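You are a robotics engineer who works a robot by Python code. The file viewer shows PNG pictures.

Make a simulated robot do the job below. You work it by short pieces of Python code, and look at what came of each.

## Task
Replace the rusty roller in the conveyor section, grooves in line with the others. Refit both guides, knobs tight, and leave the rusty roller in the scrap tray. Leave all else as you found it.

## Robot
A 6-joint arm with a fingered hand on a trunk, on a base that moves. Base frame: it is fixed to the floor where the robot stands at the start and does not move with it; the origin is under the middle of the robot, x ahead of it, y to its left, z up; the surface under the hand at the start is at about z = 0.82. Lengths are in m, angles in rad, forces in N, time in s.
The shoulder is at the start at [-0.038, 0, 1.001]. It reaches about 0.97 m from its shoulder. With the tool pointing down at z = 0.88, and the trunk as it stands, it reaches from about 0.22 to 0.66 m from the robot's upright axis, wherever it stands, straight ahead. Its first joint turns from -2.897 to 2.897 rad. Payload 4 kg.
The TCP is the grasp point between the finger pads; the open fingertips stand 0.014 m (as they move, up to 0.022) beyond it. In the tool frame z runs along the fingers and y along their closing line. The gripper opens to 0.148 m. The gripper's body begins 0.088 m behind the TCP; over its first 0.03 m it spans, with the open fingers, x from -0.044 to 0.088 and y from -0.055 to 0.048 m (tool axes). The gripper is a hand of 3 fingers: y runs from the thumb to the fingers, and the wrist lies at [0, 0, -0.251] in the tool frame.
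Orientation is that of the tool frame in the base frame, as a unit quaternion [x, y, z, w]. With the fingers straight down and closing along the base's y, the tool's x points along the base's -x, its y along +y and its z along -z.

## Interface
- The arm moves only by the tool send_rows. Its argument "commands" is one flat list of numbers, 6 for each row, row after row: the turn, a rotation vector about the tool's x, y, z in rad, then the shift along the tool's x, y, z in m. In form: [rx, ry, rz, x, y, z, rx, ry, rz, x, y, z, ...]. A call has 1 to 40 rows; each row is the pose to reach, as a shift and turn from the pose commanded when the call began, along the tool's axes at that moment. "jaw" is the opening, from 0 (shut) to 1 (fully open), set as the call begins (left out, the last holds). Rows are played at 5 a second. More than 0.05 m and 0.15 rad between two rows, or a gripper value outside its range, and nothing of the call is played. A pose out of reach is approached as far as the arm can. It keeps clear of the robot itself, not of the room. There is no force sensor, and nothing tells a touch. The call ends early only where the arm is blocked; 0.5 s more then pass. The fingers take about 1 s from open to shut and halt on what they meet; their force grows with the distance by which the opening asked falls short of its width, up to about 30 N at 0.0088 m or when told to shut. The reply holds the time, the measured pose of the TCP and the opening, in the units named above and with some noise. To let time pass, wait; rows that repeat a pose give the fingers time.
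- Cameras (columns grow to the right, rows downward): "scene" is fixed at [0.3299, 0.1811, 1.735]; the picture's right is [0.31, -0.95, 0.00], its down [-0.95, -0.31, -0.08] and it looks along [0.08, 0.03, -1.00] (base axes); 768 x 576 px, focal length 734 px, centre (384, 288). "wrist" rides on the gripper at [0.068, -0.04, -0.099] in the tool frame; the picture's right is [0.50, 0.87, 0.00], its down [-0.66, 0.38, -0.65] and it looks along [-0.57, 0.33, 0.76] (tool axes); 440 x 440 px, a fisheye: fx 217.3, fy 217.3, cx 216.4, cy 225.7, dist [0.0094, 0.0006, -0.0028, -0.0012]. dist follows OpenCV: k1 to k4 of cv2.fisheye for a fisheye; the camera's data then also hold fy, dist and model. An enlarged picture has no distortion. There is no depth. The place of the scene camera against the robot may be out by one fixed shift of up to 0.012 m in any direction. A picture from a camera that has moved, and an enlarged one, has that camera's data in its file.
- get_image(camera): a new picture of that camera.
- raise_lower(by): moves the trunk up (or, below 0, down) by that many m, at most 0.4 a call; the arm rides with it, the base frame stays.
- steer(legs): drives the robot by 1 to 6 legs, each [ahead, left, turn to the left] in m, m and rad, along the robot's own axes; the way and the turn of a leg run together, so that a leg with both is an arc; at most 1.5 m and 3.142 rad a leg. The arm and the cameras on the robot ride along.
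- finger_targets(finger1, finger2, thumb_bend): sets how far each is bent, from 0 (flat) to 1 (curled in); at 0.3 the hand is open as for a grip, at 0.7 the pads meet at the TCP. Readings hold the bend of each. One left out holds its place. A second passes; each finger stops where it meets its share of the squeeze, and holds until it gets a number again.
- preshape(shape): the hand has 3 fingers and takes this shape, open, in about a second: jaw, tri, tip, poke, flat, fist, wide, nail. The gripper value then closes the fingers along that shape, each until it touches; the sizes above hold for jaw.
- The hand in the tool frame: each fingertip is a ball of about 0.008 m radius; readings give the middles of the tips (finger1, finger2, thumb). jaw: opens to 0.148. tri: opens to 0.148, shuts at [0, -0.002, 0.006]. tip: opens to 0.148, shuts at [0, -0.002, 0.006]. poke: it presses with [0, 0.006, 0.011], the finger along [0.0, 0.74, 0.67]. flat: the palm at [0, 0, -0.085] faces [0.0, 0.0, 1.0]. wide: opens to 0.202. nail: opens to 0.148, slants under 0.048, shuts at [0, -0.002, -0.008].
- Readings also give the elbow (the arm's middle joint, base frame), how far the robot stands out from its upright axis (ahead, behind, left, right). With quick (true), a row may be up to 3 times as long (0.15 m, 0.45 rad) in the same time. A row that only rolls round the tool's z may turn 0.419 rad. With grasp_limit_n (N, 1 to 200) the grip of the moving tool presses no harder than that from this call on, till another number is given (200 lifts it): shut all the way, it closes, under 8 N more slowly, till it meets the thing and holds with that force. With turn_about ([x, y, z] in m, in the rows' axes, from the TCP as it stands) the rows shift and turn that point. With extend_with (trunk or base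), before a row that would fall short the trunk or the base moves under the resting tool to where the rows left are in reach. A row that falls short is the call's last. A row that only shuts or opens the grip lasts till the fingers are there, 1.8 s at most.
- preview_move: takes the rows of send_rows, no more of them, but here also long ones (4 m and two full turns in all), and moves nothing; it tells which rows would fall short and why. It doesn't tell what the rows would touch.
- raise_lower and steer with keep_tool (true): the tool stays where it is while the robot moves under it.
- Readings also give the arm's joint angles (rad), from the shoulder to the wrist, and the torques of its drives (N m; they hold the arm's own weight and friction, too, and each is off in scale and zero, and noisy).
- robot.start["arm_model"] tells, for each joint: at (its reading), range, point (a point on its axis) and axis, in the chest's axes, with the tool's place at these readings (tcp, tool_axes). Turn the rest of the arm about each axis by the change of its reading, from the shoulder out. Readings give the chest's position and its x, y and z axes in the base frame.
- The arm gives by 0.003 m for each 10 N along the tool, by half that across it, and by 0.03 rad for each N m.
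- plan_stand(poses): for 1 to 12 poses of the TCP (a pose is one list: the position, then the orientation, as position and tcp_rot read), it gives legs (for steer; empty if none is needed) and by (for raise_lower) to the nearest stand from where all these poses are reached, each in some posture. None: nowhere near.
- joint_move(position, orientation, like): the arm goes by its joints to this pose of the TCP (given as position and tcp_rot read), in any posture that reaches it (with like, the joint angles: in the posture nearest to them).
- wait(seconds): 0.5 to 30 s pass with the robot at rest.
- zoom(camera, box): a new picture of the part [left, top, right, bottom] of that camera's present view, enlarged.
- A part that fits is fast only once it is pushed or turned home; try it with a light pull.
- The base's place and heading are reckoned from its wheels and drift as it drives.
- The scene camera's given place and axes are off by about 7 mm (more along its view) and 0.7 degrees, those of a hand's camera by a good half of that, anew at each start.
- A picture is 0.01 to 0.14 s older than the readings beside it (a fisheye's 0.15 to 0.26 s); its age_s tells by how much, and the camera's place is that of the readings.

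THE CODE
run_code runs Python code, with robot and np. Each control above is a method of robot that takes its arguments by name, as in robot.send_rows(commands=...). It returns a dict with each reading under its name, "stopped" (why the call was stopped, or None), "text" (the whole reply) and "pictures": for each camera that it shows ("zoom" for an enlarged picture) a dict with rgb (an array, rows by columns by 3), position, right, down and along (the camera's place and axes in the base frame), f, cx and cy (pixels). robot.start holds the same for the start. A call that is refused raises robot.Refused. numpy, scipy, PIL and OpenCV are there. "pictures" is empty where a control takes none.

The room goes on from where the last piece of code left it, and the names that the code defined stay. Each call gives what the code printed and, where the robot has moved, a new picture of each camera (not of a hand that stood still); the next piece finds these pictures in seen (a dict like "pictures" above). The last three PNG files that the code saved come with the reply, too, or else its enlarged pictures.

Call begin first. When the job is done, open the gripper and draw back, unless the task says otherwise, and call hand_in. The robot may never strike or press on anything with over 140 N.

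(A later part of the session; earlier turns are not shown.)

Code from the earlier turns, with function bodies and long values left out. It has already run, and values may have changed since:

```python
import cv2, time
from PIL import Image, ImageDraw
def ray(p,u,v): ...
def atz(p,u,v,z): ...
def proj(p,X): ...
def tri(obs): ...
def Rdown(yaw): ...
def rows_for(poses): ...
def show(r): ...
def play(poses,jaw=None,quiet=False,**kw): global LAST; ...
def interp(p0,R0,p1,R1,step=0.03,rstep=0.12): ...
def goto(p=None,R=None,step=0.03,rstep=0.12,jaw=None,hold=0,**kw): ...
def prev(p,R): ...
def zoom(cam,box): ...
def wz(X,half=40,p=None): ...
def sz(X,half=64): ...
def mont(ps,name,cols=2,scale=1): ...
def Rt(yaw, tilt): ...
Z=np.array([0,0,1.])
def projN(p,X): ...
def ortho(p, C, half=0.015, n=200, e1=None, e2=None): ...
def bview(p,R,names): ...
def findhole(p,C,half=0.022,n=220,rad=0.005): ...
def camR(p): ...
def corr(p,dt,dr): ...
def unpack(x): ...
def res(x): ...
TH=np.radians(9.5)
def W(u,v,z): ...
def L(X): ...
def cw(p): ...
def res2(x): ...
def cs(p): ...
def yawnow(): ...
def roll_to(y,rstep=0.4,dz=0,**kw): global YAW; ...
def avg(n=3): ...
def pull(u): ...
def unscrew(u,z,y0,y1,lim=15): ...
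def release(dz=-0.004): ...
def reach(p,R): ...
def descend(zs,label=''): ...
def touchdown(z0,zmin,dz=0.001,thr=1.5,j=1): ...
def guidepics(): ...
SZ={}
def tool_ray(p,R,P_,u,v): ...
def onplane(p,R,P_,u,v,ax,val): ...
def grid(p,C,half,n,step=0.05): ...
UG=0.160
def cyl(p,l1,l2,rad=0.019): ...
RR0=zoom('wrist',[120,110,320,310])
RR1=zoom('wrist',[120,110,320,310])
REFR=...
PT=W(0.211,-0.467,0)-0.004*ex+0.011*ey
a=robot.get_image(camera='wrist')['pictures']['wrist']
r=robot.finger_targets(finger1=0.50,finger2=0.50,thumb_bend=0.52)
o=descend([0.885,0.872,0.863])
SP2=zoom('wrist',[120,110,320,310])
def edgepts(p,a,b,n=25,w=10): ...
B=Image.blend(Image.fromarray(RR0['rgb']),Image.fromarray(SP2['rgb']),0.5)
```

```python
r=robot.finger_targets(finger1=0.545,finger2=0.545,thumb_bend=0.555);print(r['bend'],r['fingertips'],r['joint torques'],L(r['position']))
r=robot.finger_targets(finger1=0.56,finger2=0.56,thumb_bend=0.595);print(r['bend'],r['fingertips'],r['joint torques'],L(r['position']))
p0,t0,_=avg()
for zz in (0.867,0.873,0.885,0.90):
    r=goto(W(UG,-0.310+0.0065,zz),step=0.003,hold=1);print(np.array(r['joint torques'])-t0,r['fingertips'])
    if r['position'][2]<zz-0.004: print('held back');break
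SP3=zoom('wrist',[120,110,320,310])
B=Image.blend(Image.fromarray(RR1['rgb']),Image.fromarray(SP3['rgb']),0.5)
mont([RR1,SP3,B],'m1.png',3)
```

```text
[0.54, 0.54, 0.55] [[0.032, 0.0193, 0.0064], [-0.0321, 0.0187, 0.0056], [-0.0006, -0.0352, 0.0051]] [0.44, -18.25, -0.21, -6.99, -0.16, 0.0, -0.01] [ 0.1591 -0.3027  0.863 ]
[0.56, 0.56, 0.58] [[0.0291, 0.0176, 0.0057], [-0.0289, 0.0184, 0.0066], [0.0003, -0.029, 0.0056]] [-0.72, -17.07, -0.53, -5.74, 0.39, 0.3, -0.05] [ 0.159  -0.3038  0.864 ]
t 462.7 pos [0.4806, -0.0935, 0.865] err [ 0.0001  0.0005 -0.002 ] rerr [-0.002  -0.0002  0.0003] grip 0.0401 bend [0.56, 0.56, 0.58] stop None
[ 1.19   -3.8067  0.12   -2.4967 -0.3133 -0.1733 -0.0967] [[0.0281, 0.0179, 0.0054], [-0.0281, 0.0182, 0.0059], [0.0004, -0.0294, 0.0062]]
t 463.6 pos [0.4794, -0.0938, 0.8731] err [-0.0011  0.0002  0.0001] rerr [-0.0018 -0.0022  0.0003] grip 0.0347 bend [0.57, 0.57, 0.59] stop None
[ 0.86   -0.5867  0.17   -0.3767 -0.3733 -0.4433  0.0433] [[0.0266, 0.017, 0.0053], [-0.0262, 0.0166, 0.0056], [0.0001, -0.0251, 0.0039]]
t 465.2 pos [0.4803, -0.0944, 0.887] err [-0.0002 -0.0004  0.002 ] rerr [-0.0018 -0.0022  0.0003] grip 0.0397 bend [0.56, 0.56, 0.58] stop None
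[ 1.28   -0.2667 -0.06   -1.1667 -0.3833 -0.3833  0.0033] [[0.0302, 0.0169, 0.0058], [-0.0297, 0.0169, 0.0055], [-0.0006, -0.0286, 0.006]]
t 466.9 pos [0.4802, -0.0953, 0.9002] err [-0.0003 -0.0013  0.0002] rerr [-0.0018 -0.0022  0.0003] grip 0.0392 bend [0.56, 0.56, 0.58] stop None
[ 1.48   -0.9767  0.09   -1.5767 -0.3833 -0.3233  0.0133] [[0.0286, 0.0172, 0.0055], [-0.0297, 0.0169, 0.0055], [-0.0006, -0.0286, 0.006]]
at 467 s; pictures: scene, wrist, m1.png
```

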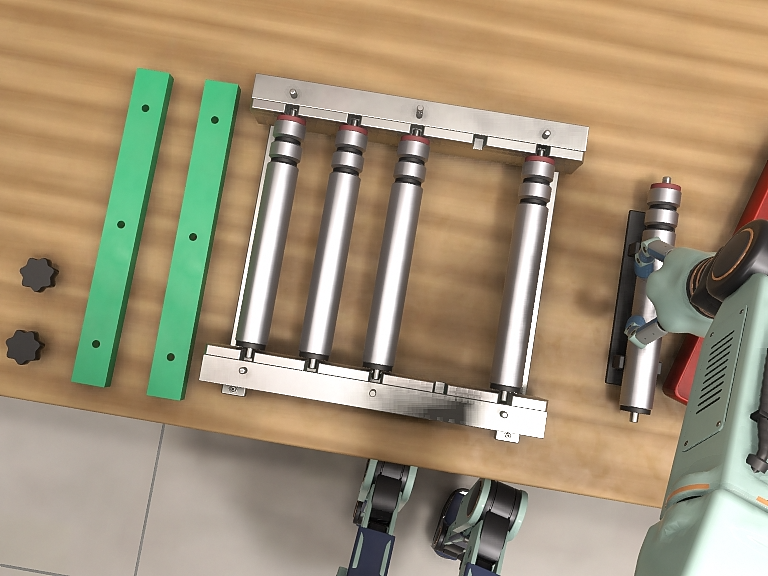

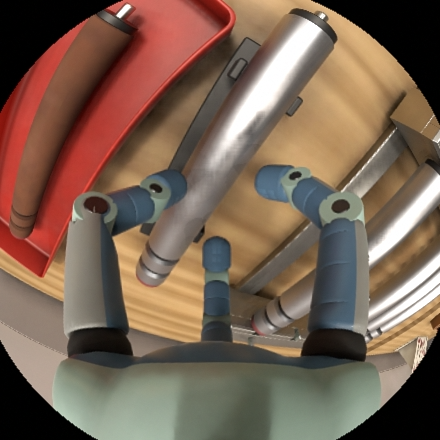

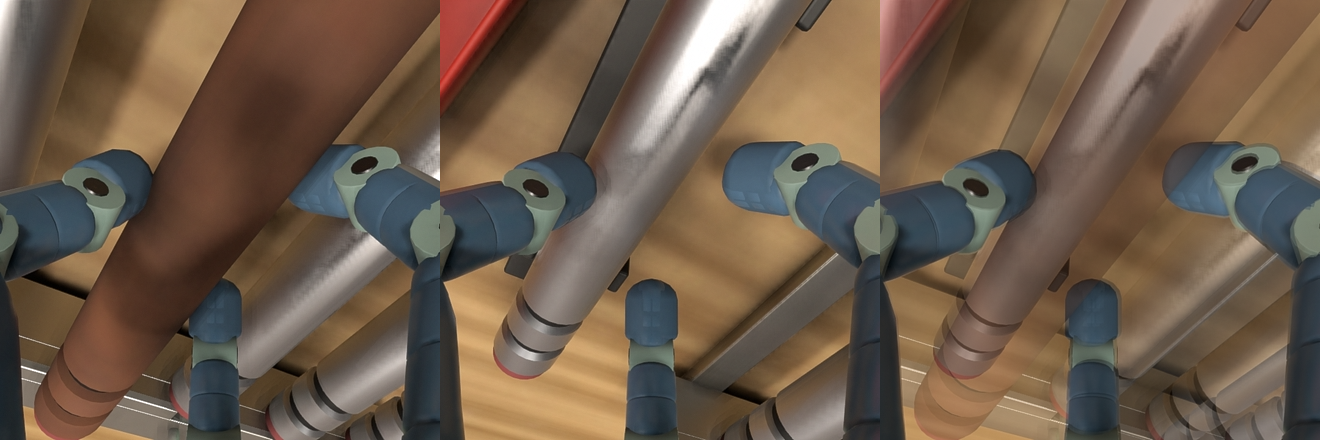

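```python
r=robot.finger_targets(finger1=0.49,finger2=0.49,thumb_bend=0.51)
goto(W(UG,-0.310+0.0075,0.885),step=0.008)
o=descend([0.872,0.863,0.857,0.853])
SP4=zoom('wrist',[120,110,320,310])
r=robot.finger_targets(finger1=0.545,finger2=0.545,thumb_bend=0.555);print(r['bend'],r['fingertips'],r['joint torques'],L(r['position']))
r=robot.finger_targets(finger1=0.56,finger2=0.56,thumb_bend=0.595);print(r['bend'],r['fingertips'],r['joint torques'],L(r['position']))
SP5=zoom('wrist',[120,110,320,310])
mont([SP4,SP5],'m1.png',2)
```

```text
t 468.7 pos [0.4795, -0.094, 0.8847] err [-0.0008 -0.001  -0.0003] rerr [-0.0018 -0.0022  0.0003] grip 0.0622 bend [0.49, 0.49, 0.51] stop None
z 0.8720 err [-0.0002 -0.0008  0.0005] tq [  0.56 -18.48  -0.31  -6.9   -0.1   -0.01   0.  ]
z 0.8630 err [-0.0005 -0.0007  0.0009] tq [  0.4  -18.6   -0.25  -6.86  -0.11  -0.04   0.03]
z 0.8570 err [-0.0002  0.0005  0.001 ] tq [  0.57 -18.52  -0.3   -6.97  -0.12   0.01  -0.03]
z 0.8530 err [-0.0004  0.0006  0.0009] tq [  0.56 -18.52  -0.35  -6.78  -0.1   -0.    -0.02]
[0.54, 0.54, 0.55] [[0.0335, 0.0191, 0.006], [-0.0332, 0.0195, 0.0069], [-0.0004, -0.0355, 0.006]] [0.38, -18.92, -0.18, -6.83, -0.1, 0.02, 0.0] [ 0.1597 -0.3018  0.8539]
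[0.56, 0.56, 0.6] [[0.029, 0.0184, 0.0056], [-0.029, 0.0178, 0.0051], [0.0003, -0.0288, 0.0072]] [-0.29, -18.73, -0.1, -7.37, 0.24, 0.16, -0.02] [ 0.1593 -0.3027  0.853 ]
at 476 s; pictures: scene, wrist, m1.png
```

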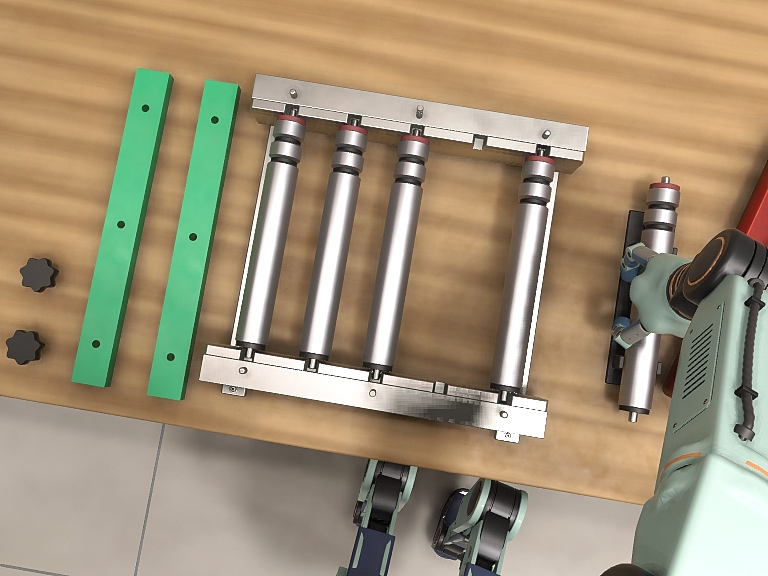

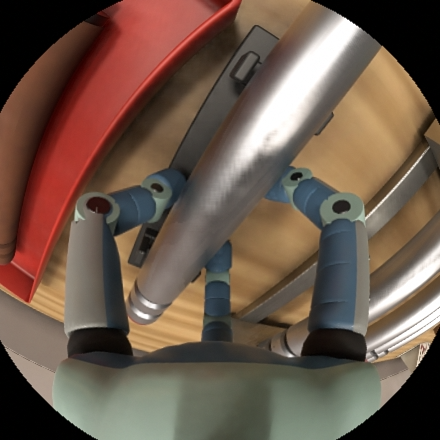

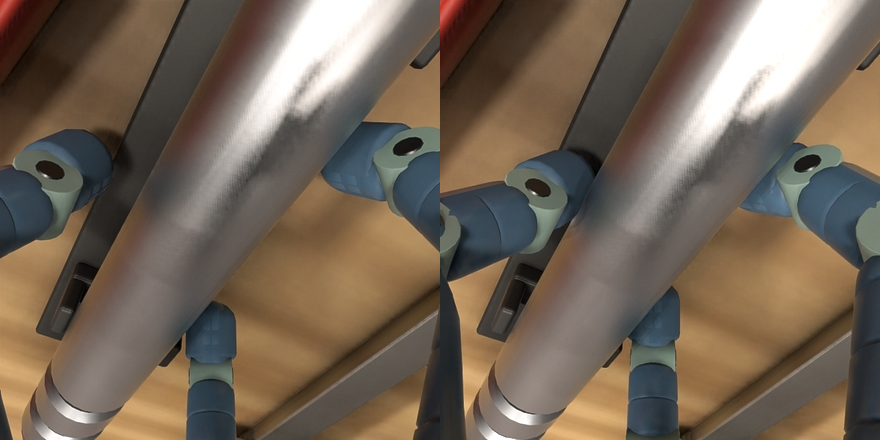

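```python
r=robot.finger_targets(finger1=0.57,finger2=0.57,thumb_bend=0.63);print(r['bend'],r['fingertips'],r['joint torques'],L(r['position']))
SP6=zoom('wrist',[120,110,320,310])
p0,t0,_=avg()
for zz in (0.857,0.862):
    r=goto(W(UG,-0.310+0.0055,zz),step=0.002,hold=1);print(np.array(r['joint torques'])-t0,r['fingertips'])
SP7=zoom('wrist',[120,110,320,310])
mont([SP6,SP7],'m1.png',2)
```

```text
[0.55, 0.55, 0.64] [[0.0295, 0.0186, 0.0063], [-0.0297, 0.0188, 0.0059], [0.0, -0.0241, 0.0075]] [-3.42, -20.88, -0.19, -7.33, 1.46, 0.73, 0.02] [ 0.1598 -0.3057  0.8514]
t 480.1 pos [0.4812, -0.0952, 0.855] err [ 0.0005 -0.0002 -0.002 ] rerr [-0.002  -0.0002 -0.0017] grip 0.0344 bend [0.56, 0.55, 0.62] stop None
[ 3.85   -0.5233  0.0833 -1.5367 -1.5267 -0.77   -0.0533] [[0.0283, 0.0172, 0.0068], [-0.0303, 0.0181, 0.0076], [0.0001, -0.0234, 0.0056]]
t 481.3 pos [0.4808, -0.095, 0.8617] err [ 0.0001  0.     -0.0003] rerr [-0.002  -0.0002  0.0003] grip 0.0362 bend [0.55, 0.55, 0.62] stop None
[ 4.73   -0.1533 -0.0667 -0.9067 -1.5867 -0.74    0.0167] [[0.0319, 0.0178, 0.0047], [-0.0298, 0.0189, 0.0042], [0.0001, -0.0225, 0.0058]]
at 481 s; pictures: scene, wrist, m1.png
```

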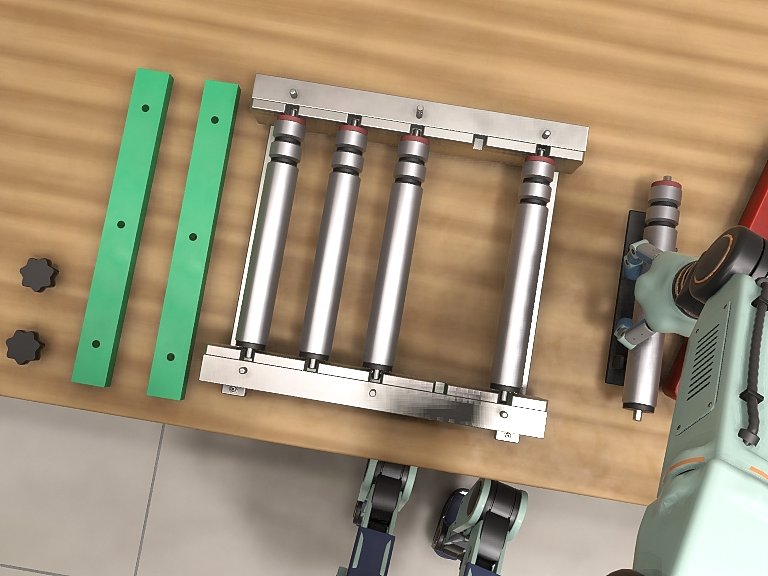

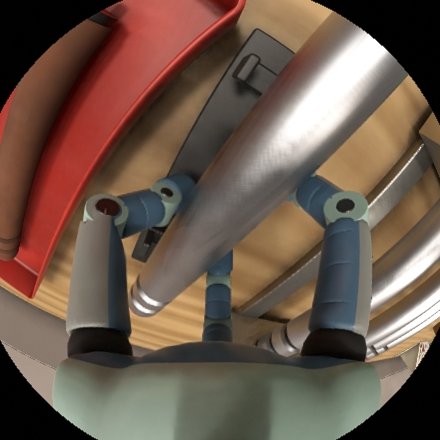

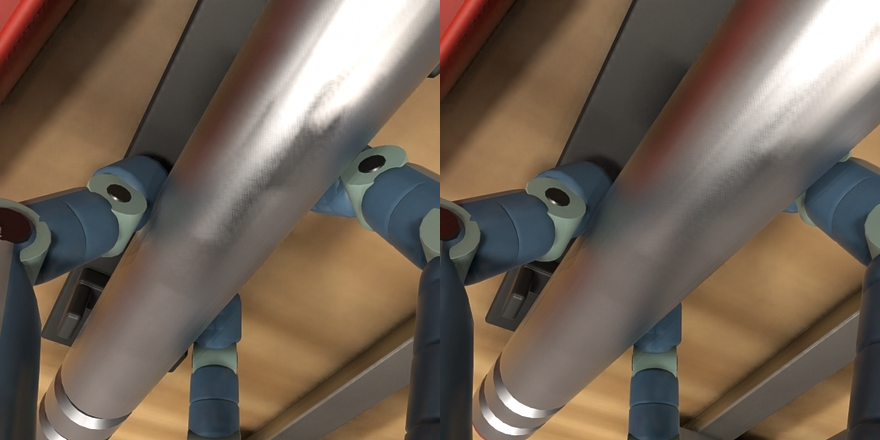

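```python
o=descend([0.858,0.855,0.852])
r=robot.finger_targets(finger1=0.56,finger2=0.56,thumb_bend=0.605);print(r['bend'],r['fingertips'],r['joint torques'])
r=robot.finger_targets(finger1=0.55,finger2=0.55,thumb_bend=0.58);print(r['bend'],r['fingertips'],r['joint torques'])
r=robot.finger_targets(finger1=0.50,finger2=0.50,thumb_bend=0.52);print(r['bend'],r['fingertips'],r['joint torques'])
goto(W(UG,-0.310+0.0075,0.853),hold=2)
SP8=zoom('wrist',[120,110,320,310])
a=sz(W(0.29,-0.31,0.86),64);b=sz(W(0.03,-0.31,0.86),64)
mont([SP4,SP8],'m1.png',2);mont([SZ['spf'],a,SZ['spn'],b],'m2.png',2,0.7)
```

```text
z 0.8580 err [ 0.0001 -0.0005  0.0008] tq [  0.91 -21.54  -0.38  -8.41  -0.11  -0.1    0.  ]
z 0.8550 err [-0.0005 -0.0006  0.0004] tq [  1.02 -21.08  -0.36  -8.7   -0.16   0.    -0.02]
z 0.8520 err [ 0.0007 -0.0012  0.0011] tq [  0.18 -21.4   -0.32  -8.17  -0.04  -0.02  -0.02]
[0.53, 0.55, 0.6] [[0.0334, 0.0184, 0.0055], [-0.0289, 0.02, 0.0046], [0.0004, -0.0269, 0.0071]] [0.67, -20.19, -0.32, -7.37, 0.04, -0.02, -0.09]
[0.56, 0.54, 0.54] [[0.03, 0.016, 0.007], [-0.0331, 0.0151, 0.0085], [0.0, -0.0371, 0.006]] [3.87, -19.14, 0.1, -8.19, -1.14, -0.8, 0.02]
[0.51, 0.51, 0.52] [[0.0386, 0.0203, 0.0046], [-0.0391, 0.0177, 0.0079], [0.0005, -0.0406, 0.0061]] [0.97, -18.12, -0.73, -7.35, -0.39, 0.02, 0.09]
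t 488.9 pos [0.4795, -0.0935, 0.8523] err [-0.0008 -0.0005 -0.0007] rerr [-0.0018 -0.0022  0.0003] grip 0.058 bend [0.51, 0.51, 0.52] stop None
at 489 s; pictures: scene, wrist, m1.png, m2.png
```

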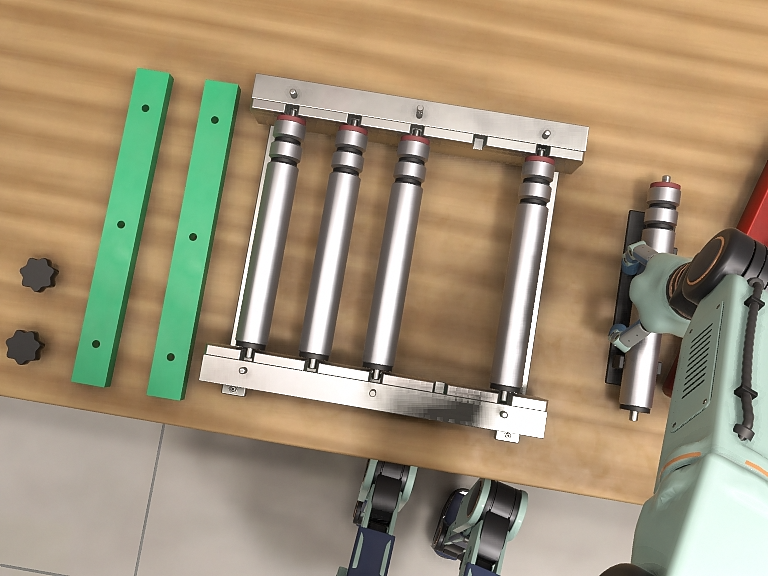

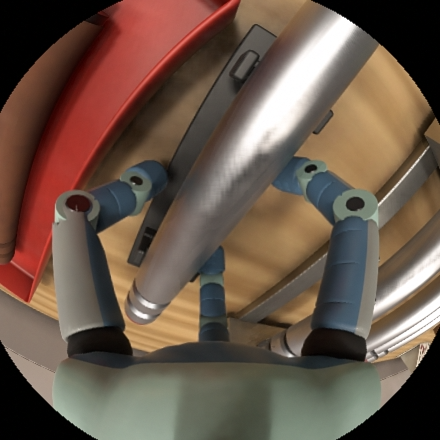

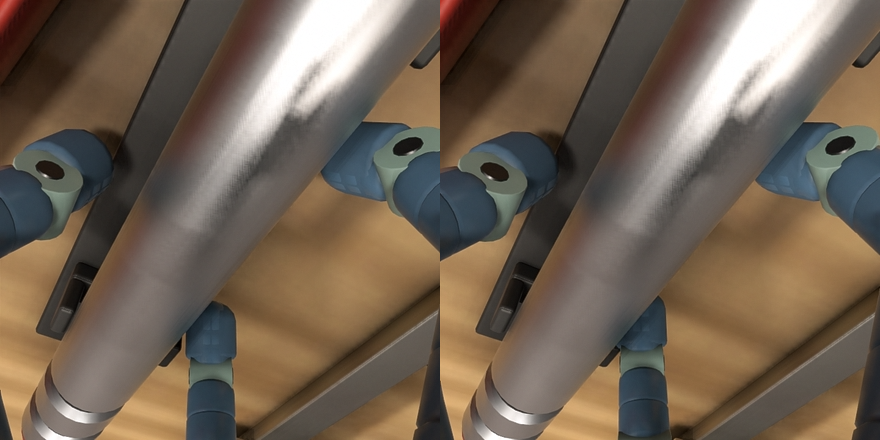

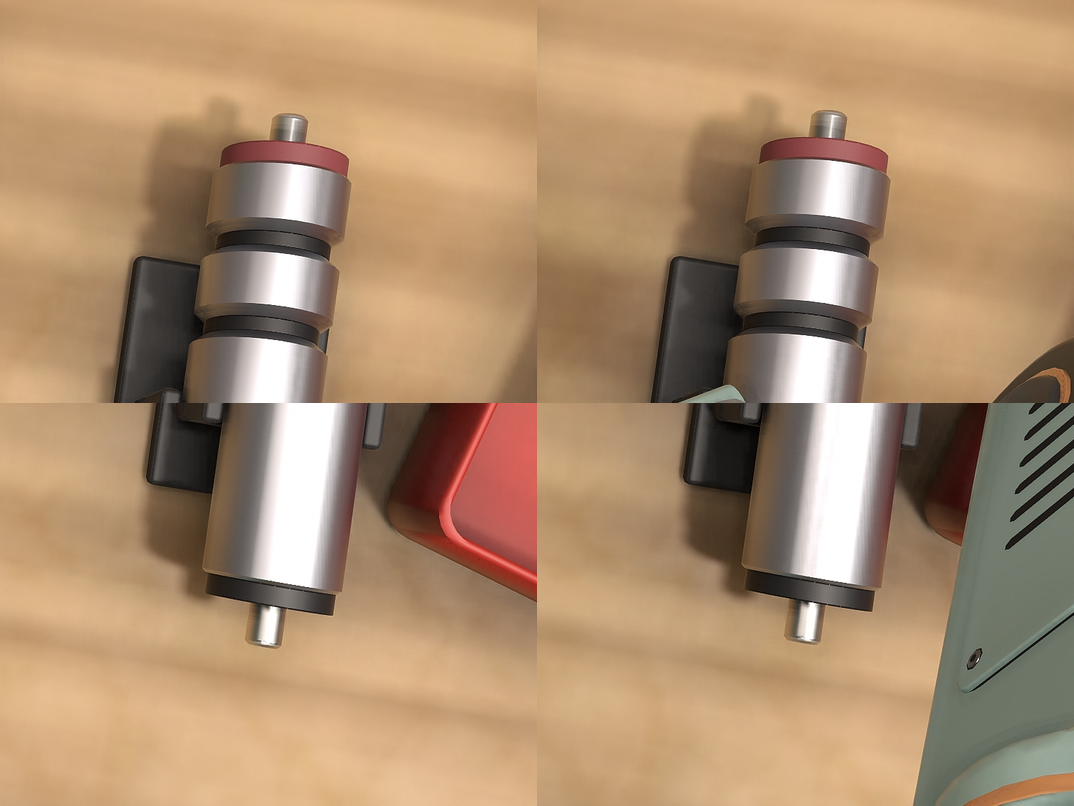

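```python
r=robot.finger_targets(finger1=0.49,finger2=0.49,thumb_bend=0.51);print(r['bend'],r['fingertips'],r['joint torques'])
r=goto(W(UG,-0.310+0.0085,0.858),step=0.002,hold=2);print(r['bend'],r['fingertips'],r['joint torques'])
SP8=zoom('wrist',[120,110,320,310])
c=sz(W(0.2,-0.29,0.86),64)
```

```text
[0.49, 0.49, 0.51] [[0.0403, 0.0225, 0.0052], [-0.0404, 0.0225, 0.0069], [0.0008, -0.0434, 0.0063]] [0.32, -18.41, -0.46, -7.01, -0.09, 0.05, -0.02]
t 490.9 pos [0.48, -0.0914, 0.8585] err [-0.0002  0.0007  0.0005] rerr [-0.0018 -0.0022  0.0003] grip 0.0626 bend [0.49, 0.49, 0.51] stop None
[0.49, 0.49, 0.51] [[0.0403, 0.0225, 0.0052], [-0.04, 0.0235, 0.0066], [0.0008, -0.0434, 0.0063]] [0.45, -18.06, -0.61, -6.67, -0.12, 0.01, -0.05]
at 491 s; pictures: scene, wrist, 691_zoom.png, 692_zoom.png
```

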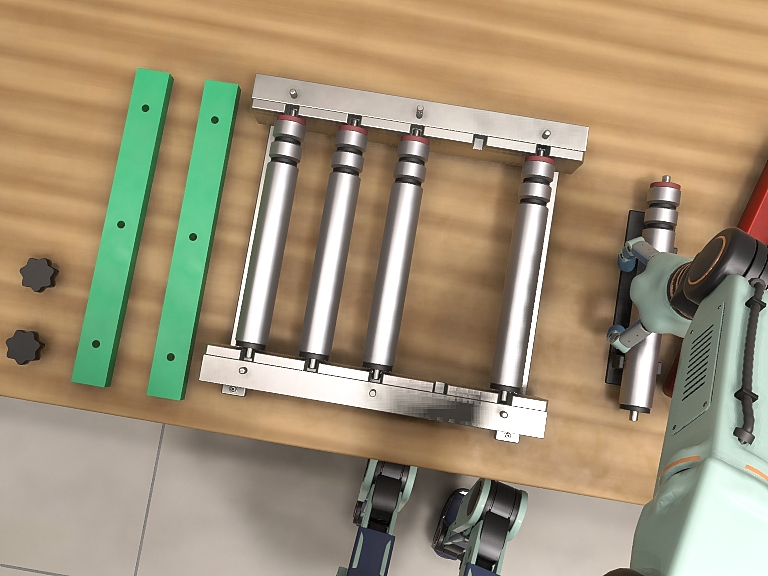

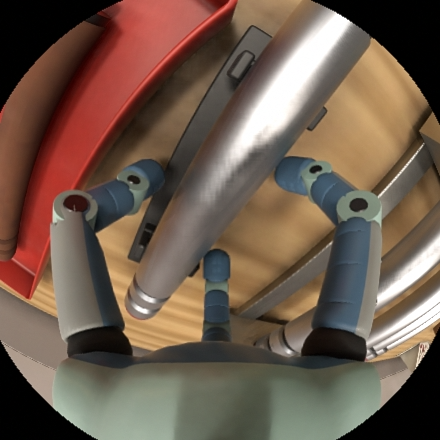

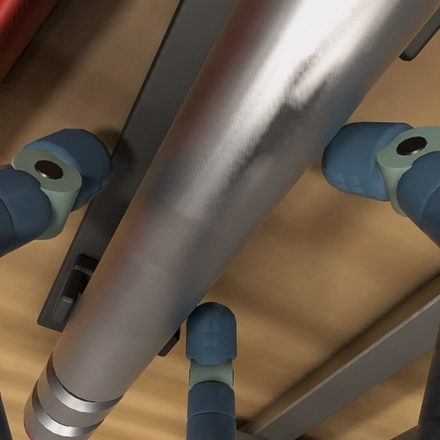

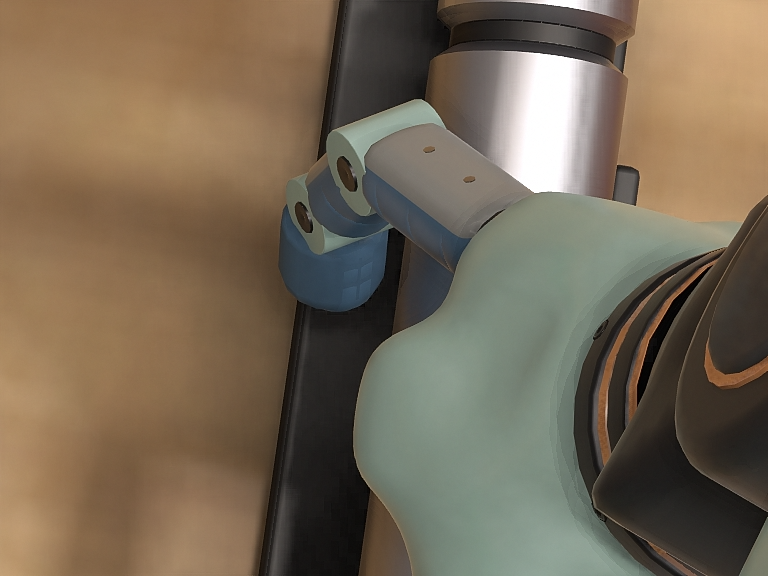

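```python
r=robot.finger_targets(finger1=0.51,finger2=0.51,thumb_bend=0.53)
goto(W(0.163,-0.310+0.0055,0.8585),step=0.002,hold=2)
r=robot.finger_targets(finger1=0.545,finger2=0.545,thumb_bend=0.57);print(r['bend'],r['fingertips'],r['joint torques'],L(r['position']))
r=robot.finger_targets(finger1=0.56,finger2=0.56,thumb_bend=0.61);print(r['bend'],r['fingertips'],r['joint torques'],L(r['position']))
SP6=zoom('wrist',[120,110,320,310])
p0,t0,_=avg()
for zz in (0.862,0.867):
    r=goto(W(0.163,-0.310+0.0045,zz),step=0.002,hold=1);print(np.array(r['joint torques'])-t0,r['fingertips'])
robot.wait(seconds=1)
SP7=zoom('wrist',[120,110,320,310])
mont([SP6,SP7],'m1.png',2)
```

```text
t 492.9 pos [0.4835, -0.0953, 0.8581] err [-0.0001 -0.0008 -0.0004] rerr [-0.0018 -0.0022  0.0003] grip 0.057 bend [0.51, 0.51, 0.53] stop None
[0.55, 0.55, 0.56] [[0.0304, 0.018, 0.0053], [-0.0306, 0.0178, 0.0052], [0.0002, -0.0342, 0.0054]] [2.35, -18.99, -0.11, -7.58, -0.78, -0.45, -0.01] [ 0.1634 -0.3036  0.8591]
[0.55, 0.55, 0.59] [[0.0306, 0.02, 0.0054], [-0.03, 0.0202, 0.0064], [0.0011, -0.0288, 0.0069]] [1.08, -17.94, -0.51, -7.16, -0.35, -0.12, -0.03] [ 0.1625 -0.3035  0.8587]
t 497.6 pos [0.4829, -0.094, 0.8597] err [-0.0009  0.0015 -0.0023] rerr [-0.002  -0.0002 -0.0017] grip 0.0412 bend [0.55, 0.56, 0.6] stop None
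[ 2.2033 -2.4933  0.11   -2.0433 -0.75   -0.33   -0.01  ] [[0.0297, 0.0172, 0.0073], [-0.0302, 0.0173, 0.008], [-0.0001, -0.0299, 0.0072]]
t 498.5 pos [0.482, -0.0955, 0.8647] err [-0.0018  0.     -0.0023] rerr [-0.0002  0.002  -0.0017] grip 0.0411 bend [0.55, 0.55, 0.6] stop None
[ 2.7033 -3.2833  0.07   -2.8433 -0.95   -0.37    0.07  ] [[0.0297, 0.0172, 0.0073], [-0.0302, 0.0173, 0.008], [-0.0001, -0.0299, 0.0072]]
at 500 s; pictures: scene, wrist, m1.png
```

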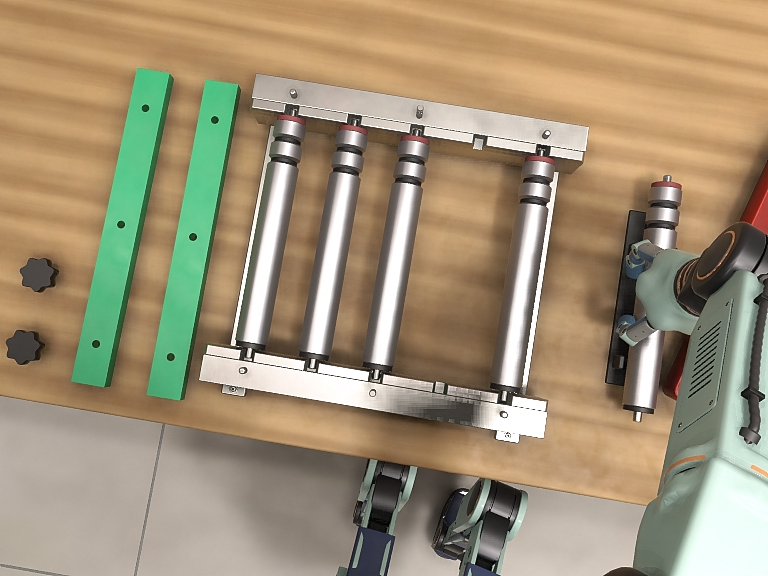

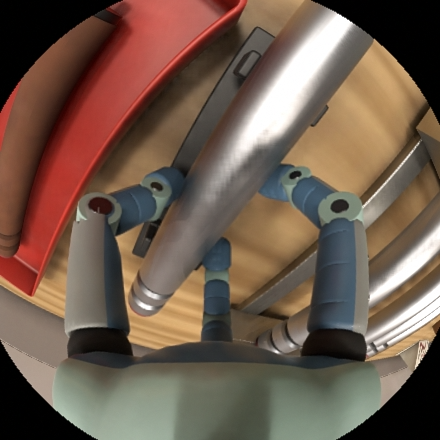

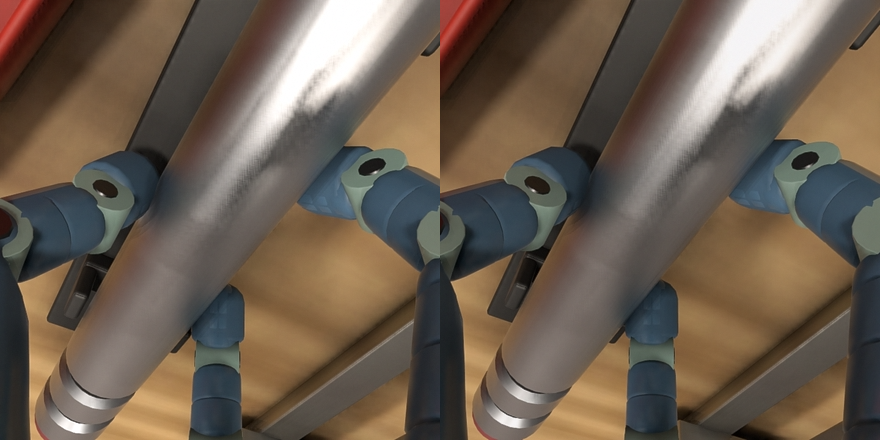

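```python
r=goto(W(0.163,-0.3025,0.867),step=0.001,hold=2);print(r['joint torques'],r['fingertips'])
for zz in (0.872,0.880):
    r=goto(W(0.163,-0.3025,zz),step=0.002,hold=1);print(r['joint torques'],r['fingertips'])
robot.wait(seconds=2)
SP8=zoom('wrist',[120,110,320,310])
B=Image.blend(Image.fromarray(RR1['rgb']),Image.fromarray(SP8['rgb']),0.5)
mont([SP7,SP8,B],'m1.png',3)
```

```text
t 501.0 pos [0.4829, -0.0951, 0.8694] err [-0.0004 -0.0026  0.0024] rerr [-0.0035 -0.0063 -0.0017] grip 0.0396 bend [0.55, 0.55, 0.61] stop None
[-2.37, -17.69, -0.36, -5.58, 0.89, 0.3, 0.0] [[0.0295, 0.0192, 0.0056], [-0.029, 0.0184, 0.006], [-0.0004, -0.0264, 0.0074]]
t 502.0 pos [0.4827, -0.0922, 0.873] err [-0.0006  0.0003  0.001 ] rerr [-0.0018 -0.0022 -0.0037] grip 0.0384 bend [0.56, 0.55, 0.61] stop None
[-0.45, -18.23, -0.35, -7.45, 0.11, 0.21, 0.04] [[0.0304, 0.0173, 0.0066], [-0.03, 0.018, 0.0062], [0.0006, -0.0269, 0.0055]]
t 503.6 pos [0.4838, -0.0931, 0.88] err [ 0.0005 -0.0006  0.    ] rerr [-0.0018 -0.0022 -0.0017] grip 0.0433 bend [0.56, 0.55, 0.6] stop None
[0.92, -18.5, -0.49, -7.2, -0.08, 0.01, -0.05] [[0.0292, 0.0191, 0.0063], [-0.0292, 0.019, 0.0065], [0.0001, -0.0325, 0.0084]]
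at 506 s; pictures: scene, wrist, m1.png
```

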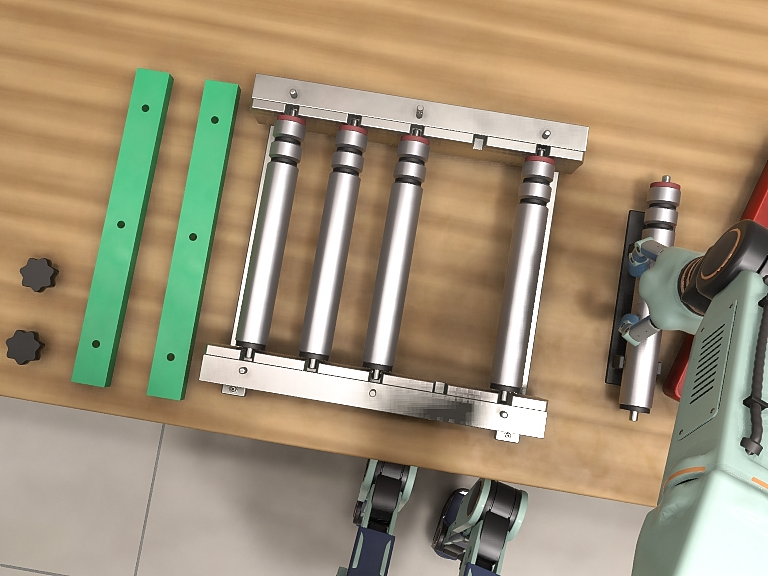

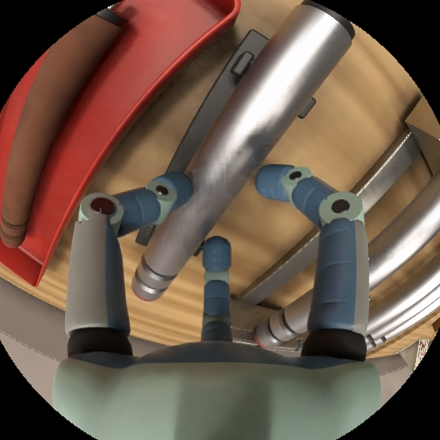

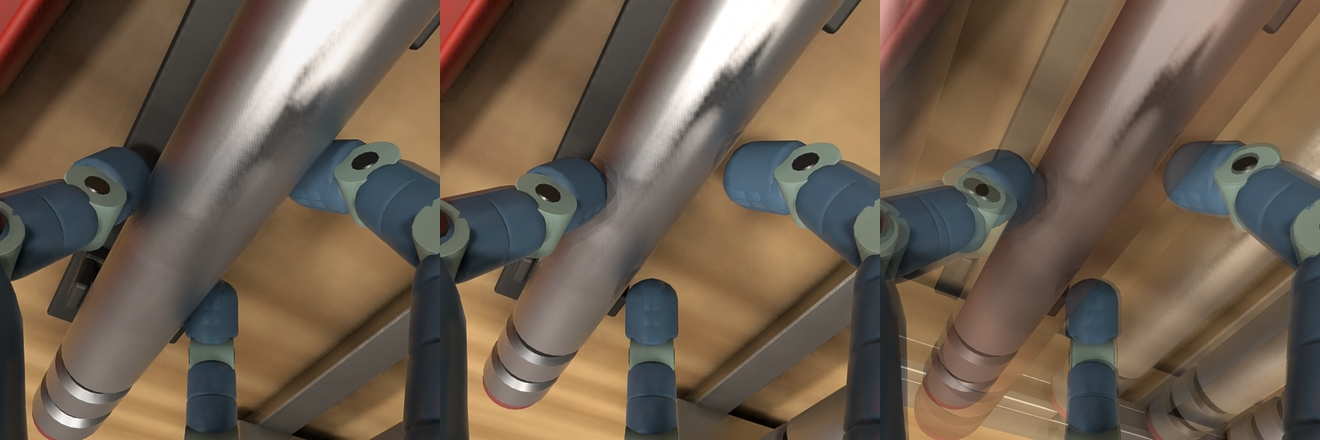

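```python
r=robot.finger_targets(finger1=0.50,finger2=0.50,thumb_bend=0.52)
goto(W(0.162,-0.3028,0.87),step=0.004)
o=descend([0.86,0.851])
r=robot.finger_targets(finger1=0.545,finger2=0.545,thumb_bend=0.57);print(r['bend'],r['fingertips'],r['joint torques'],L(r['position']))
r=robot.finger_targets(finger1=0.565,finger2=0.565,thumb_bend=0.60);print(r['bend'],r['fingertips'],r['joint torques'],L(r['position']))
SP6=zoom('wrist',[120,110,320,310])
for zz in (0.854,0.858,0.862,0.868):
    r=goto(W(0.162,-0.3035,zz),step=0.002,hold=1);print(r['joint torques'],r['fingertips'])
robot.wait(seconds=2)
SP7=zoom('wrist',[120,110,320,310])
mont([SP6,SP7],'m1.png',2)
```

```text
t 507.3 pos [0.4819, -0.0939, 0.8684] err [-0.0005 -0.0009 -0.0016] rerr [-0.0018 -0.0022 -0.0017] grip 0.0591 bend [0.5, 0.5, 0.52] stop None
z 0.8600 err [ 0.0001 -0.0002  0.0009] tq [  0.97 -18.66  -0.05  -7.05  -0.08  -0.02  -0.04]
z 0.8510 err [0.0002 0.0008 0.0018] tq [  0.66 -18.58  -0.36  -6.68  -0.1   -0.06   0.06]
[0.54, 0.54, 0.56] [[0.0327, 0.0195, 0.0061], [-0.0329, 0.019, 0.006], [0.0003, -0.0336, 0.0058]] [0.53, -18.45, -0.28, -6.52, -0.15, -0.02, 0.01] [ 0.1623 -0.302   0.8528]
[0.56, 0.56, 0.61] [[0.0291, 0.0179, 0.0063], [-0.0281, 0.0178, 0.0055], [0.0003, -0.0271, 0.0056]] [-0.99, -19.46, -0.34, -6.62, 0.37, 0.16, 0.03] [ 0.1619 -0.3045  0.8502]
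t 512.9 pos [0.4823, -0.0941, 0.8521] err [-0.0002 -0.0004 -0.0019] rerr [-0.002  -0.0002 -0.0017] grip 0.038 bend [0.56, 0.56, 0.61] stop None
[0.68, -21.8, -0.26, -8.46, 0.01, 0.11, 0.0] [[0.0292, 0.0179, 0.006], [-0.0281, 0.0178, 0.0055], [0.0003, -0.0271, 0.0056]]
t 513.8 pos [0.4815, -0.0948, 0.8566] err [-0.001  -0.0011 -0.0014] rerr [-0.002  -0.0002 -0.0017] grip 0.0381 bend [0.56, 0.56, 0.61] stop None
[0.72, -21.75, -0.34, -8.77, -0.1, -0.01, -0.03] [[0.0292, 0.0179, 0.006], [-0.0281, 0.0178, 0.0055], [0.0003, -0.0271, 0.0056]]
t 514.8 pos [0.4826, -0.0942, 0.8629] err [ 0.0001 -0.0005  0.0009] rerr [-0.0018 -0.0022 -0.0017] grip 0.0381 bend [0.56, 0.56, 0.61] stop None
[1.12, -21.17, -0.81, -8.77, -0.16, 0.04, 0.03] [[0.0292, 0.0179, 0.006], [-0.0281, 0.0178, 0.0055], [0.0003, -0.0271, 0.0056]]
t 515.9 pos [0.4822, -0.0946, 0.8687] err [-0.0003 -0.0009  0.0007] rerr [-0.002  -0.0002 -0.0017] grip 0.0381 bend [0.56, 0.56, 0.61] stop None
[0.8, -21.32, -0.65, -8.9, -0.11, 0.1, -0.01] [[0.0292, 0.0179, 0.006], [-0.0281, 0.0178, 0.0055], [0.0003, -0.0271, 0.0056]]
at 518 s; pictures: scene, wrist, m1.png
```

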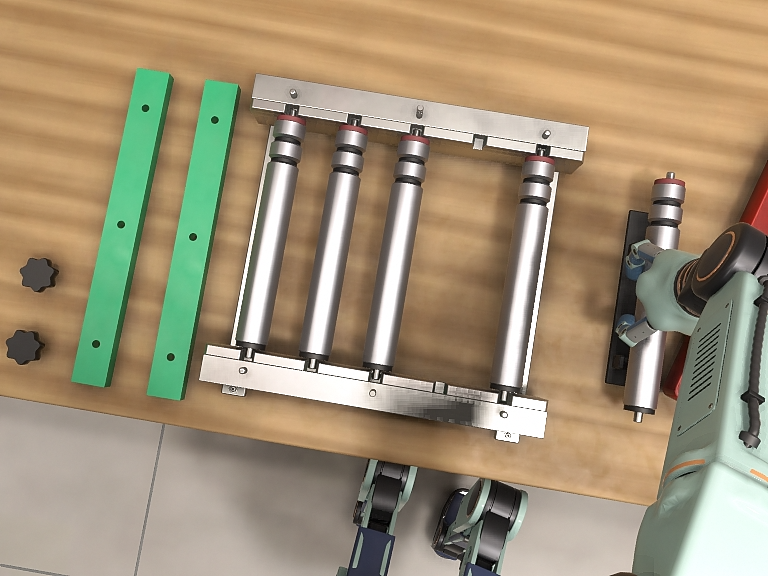

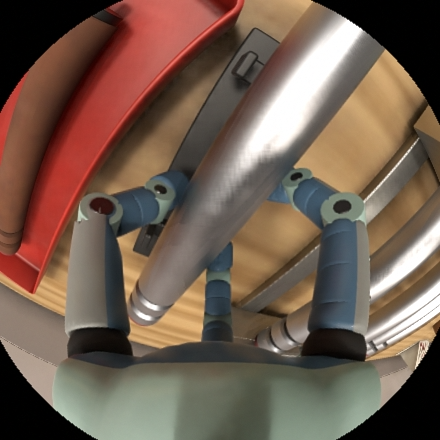

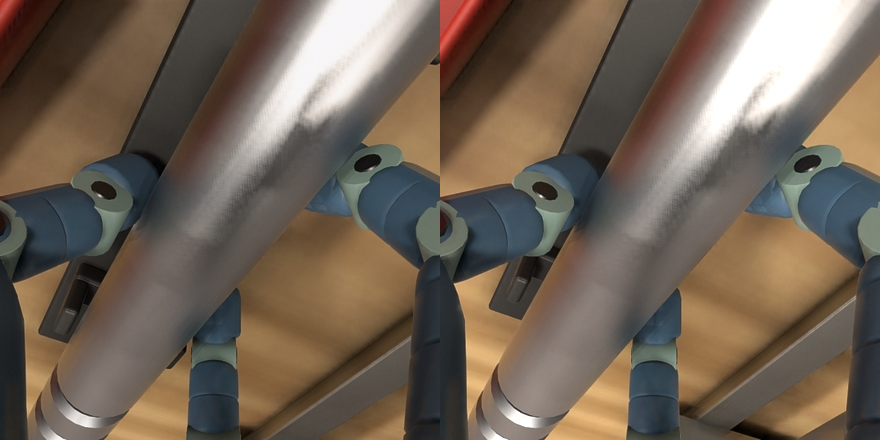

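```python
r=goto(W(0.162,-0.3035,0.89),step=0.003,hold=1);print(r['joint torques'],r['fingertips'])
r=goto(W(0.162,-0.3035,0.93),step=0.005,hold=1);print(r['joint torques'],r['fingertips'])
SP8=zoom('wrist',[120,110,320,310])
print(np.abs(SP8['rgb'].astype(float)-SP7['rgb']).mean())
if r['joint torques'][3]<-8.0:
    r=goto(W(0.161,-0.075+0.005,0.93),step=0.008,hold=1);print(r['joint torques'],r['fingertips'])
    r=goto(W(0.161,-0.075+0.005,0.909),step=0.004,hold=2);print(r['joint torques'],r['fingertips'])
SP9=zoom('wrist',[120,110,320,310])
f=sz(W(0.31,-0.075,0.89),64);n=sz(W(0.02,-0.075,0.89),64)
mont([SP7,SP8,SP9],'m1.png',3);mont([REFR['f'],REFR['n'],f,n],'m2.png',2)
```

```text
t 519.8 pos [0.4842, -0.0939, 0.8903] err [ 0.0017 -0.0002  0.0003] rerr [-0.0018 -0.0022 -0.0017] grip 0.0381 bend [0.56, 0.56, 0.61] stop None
[0.63, -20.86, -0.24, -9.26, -0.15, -0.03, 0.01] [[0.0292, 0.0179, 0.006], [-0.0281, 0.0178, 0.0055], [0.0003, -0.0271, 0.0056]]
t 522.0 pos [0.482, -0.0945, 0.9315] err [-0.0005 -0.0008  0.0015] rerr [-0.002  -0.0002 -0.0017] grip 0.0381 bend [0.56, 0.56, 0.61] stop None
[0.81, -20.43, -0.61, -8.92, -0.04, 0.05, -0.04] [[0.0292, 0.0179, 0.006], [-0.0281, 0.0178, 0.0055], [0.0004, -0.0256, 0.0064]]
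19.730215220385674
t 528.7 pos [0.4435, 0.1361, 0.93] err [ 0.0006 -0.0003  0.    ] rerr [-0.002  -0.0002 -0.0017] grip 0.0421 bend [0.55, 0.55, 0.59] stop None
[-0.61, -19.25, -0.54, -8.89, -0.1, -0.1, -0.04] [[0.0301, 0.0185, 0.0064], [-0.0305, 0.0178, 0.0051], [0.0011, -0.0299, 0.0073]]
t 530.4 pos [0.4432, 0.1367, 0.9089] err [ 0.0003  0.0003 -0.0001] rerr [-0.0018 -0.0022 -0.0017] grip 0.0372 bend [0.56, 0.56, 0.6] stop None
[-0.78, -17.2, -0.57, -7.25, -0.09, 0.07, 0.01] [[0.0292, 0.0169, 0.0064], [-0.0292, 0.0168, 0.0064], [0.0, -0.0259, 0.0064]]
at 530 s; pictures: scene, wrist, m1.png, m2.png
```

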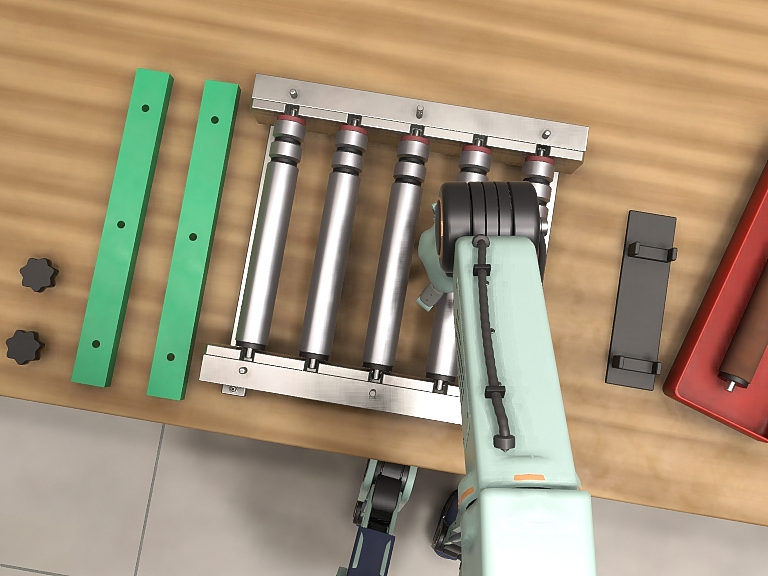

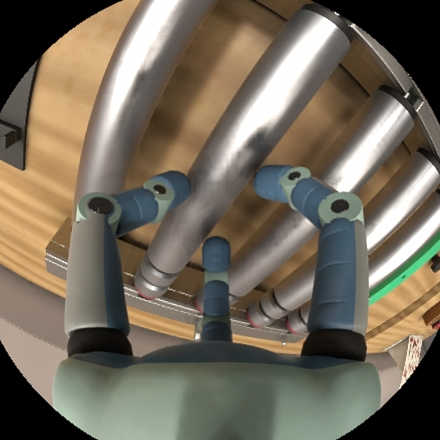

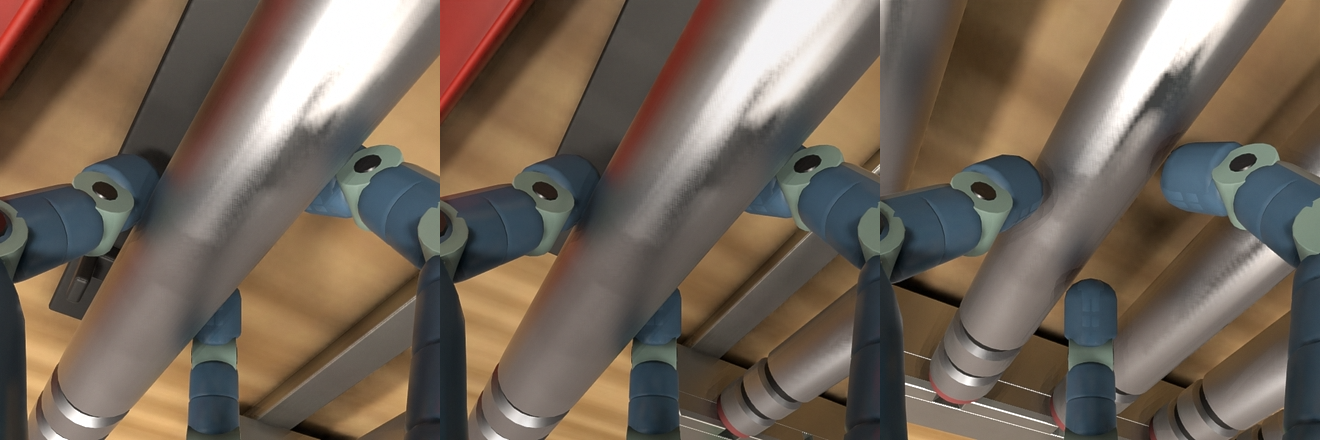

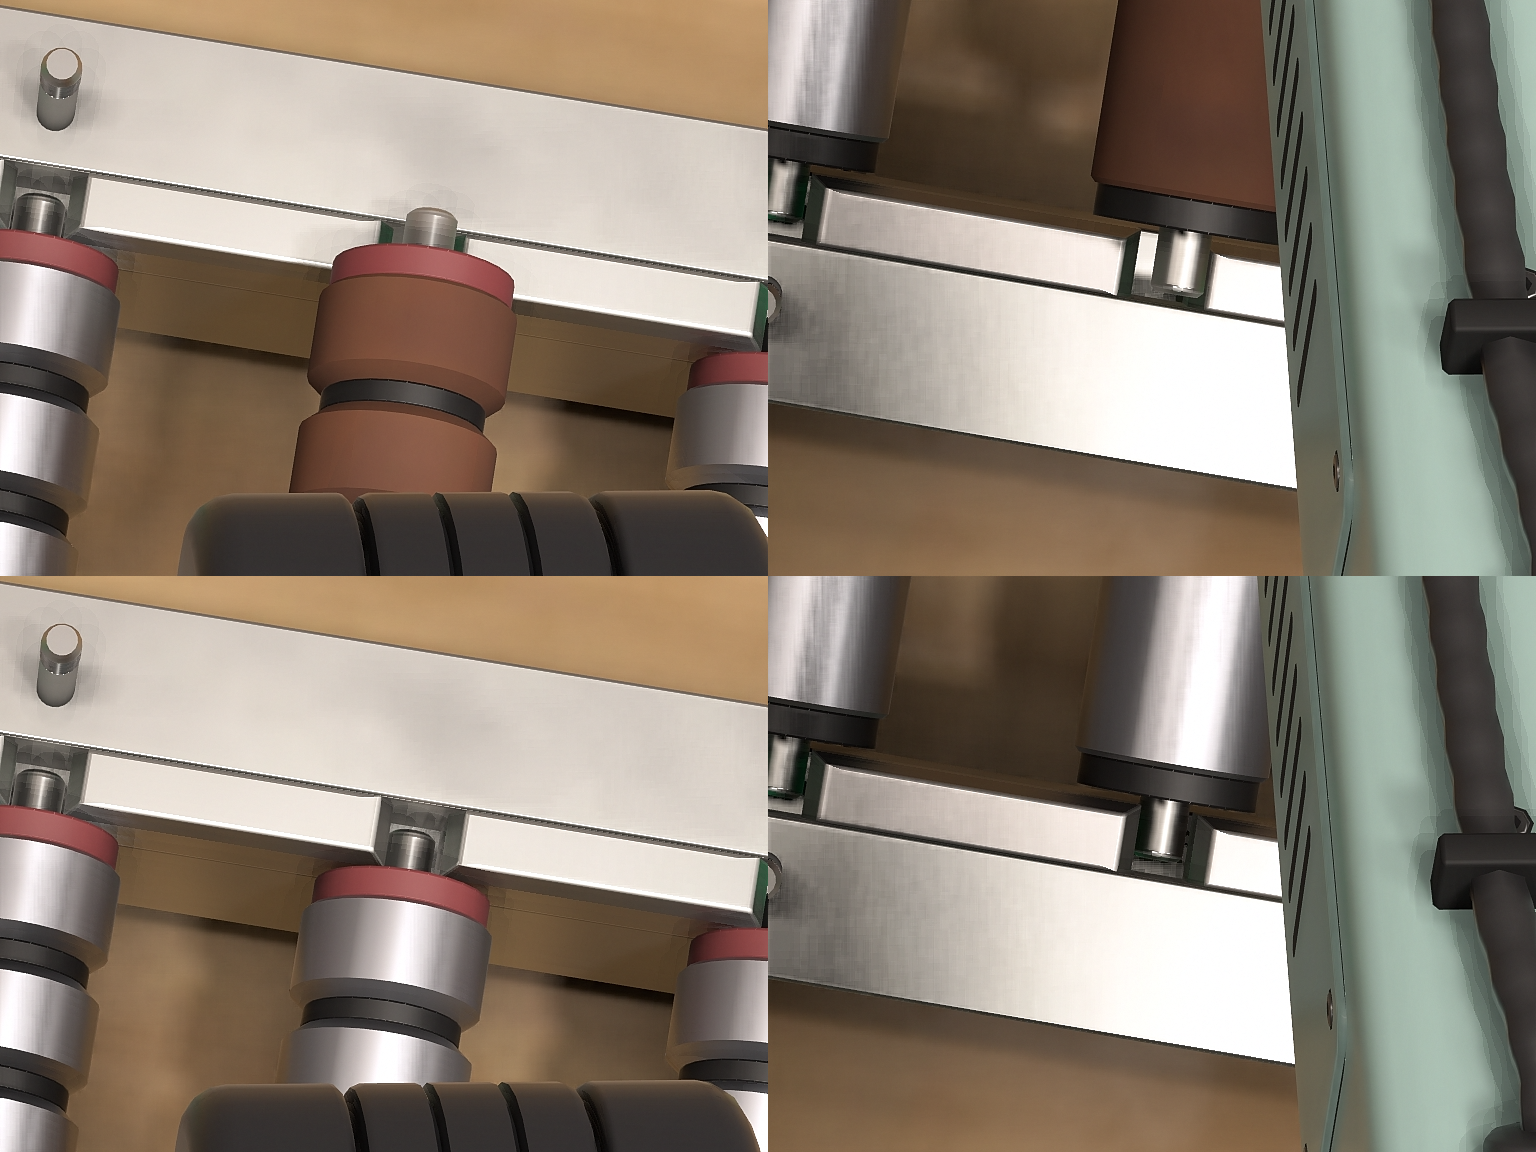

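```python
r=robot.finger_targets(finger1=0.48,finger2=0.48,thumb_bend=0.49)
goto(W(0.161,-0.07,0.97),step=0.012)
roll_to(-0.37)
goto(W(0.24,-0.075,0.96),hold=3)
a=cw(wz(W(0.307,-0.075,0.885),50));a2=zoom('wrist',[110,130,320,300])
goto(W(0.05,0.30,0.98),step=0.035,hold=1)
f=zoom('scene',[260,90,580,240]);n=zoom('scene',[230,290,550,440])
Image.fromarray(ortho(cs(f),W(0.275,0,0.882),0.19,1140)[420:760]).save('m1.png')
Image.fromarray(ortho(cs(n),W(0.03,0,0.882),0.19,1140)[420:760]).save('m2.png')
mont([a,a2],'m3.png',2,1.5)
```

```text
t 533.0 pos [0.4417, 0.1368, 0.9711] err [-0.0012  0.0004  0.0011] rerr [-0.0018 -0.0022 -0.0017] grip 0.0676 bend [0.48, 0.48, 0.49] stop None
t 533.9 pos [0.4417, 0.1368, 0.9713] err [-0.0012  0.0004  0.0013] rerr [-0.0027 -0.0036 -0.0083] grip 0.0675 bend [0.48, 0.48, 0.49] stop None
t 535.1 pos [0.5224, 0.1445, 0.9613] err [ 0.0007 -0.      0.0013] rerr [-0.0043 -0.0012 -0.002 ] grip 0.0676 bend [0.48, 0.48, 0.49] stop None
t 538.3 pos [0.2726, 0.4836, 0.979] err [ 0.0002  0.0006 -0.001 ] rerr [-0.0063 -0.0009 -0.002 ] grip 0.0676 bend [0.48, 0.48, 0.49] stop None
at 538 s; pictures: scene, wrist, m1.png, m2.png, m3.png
```

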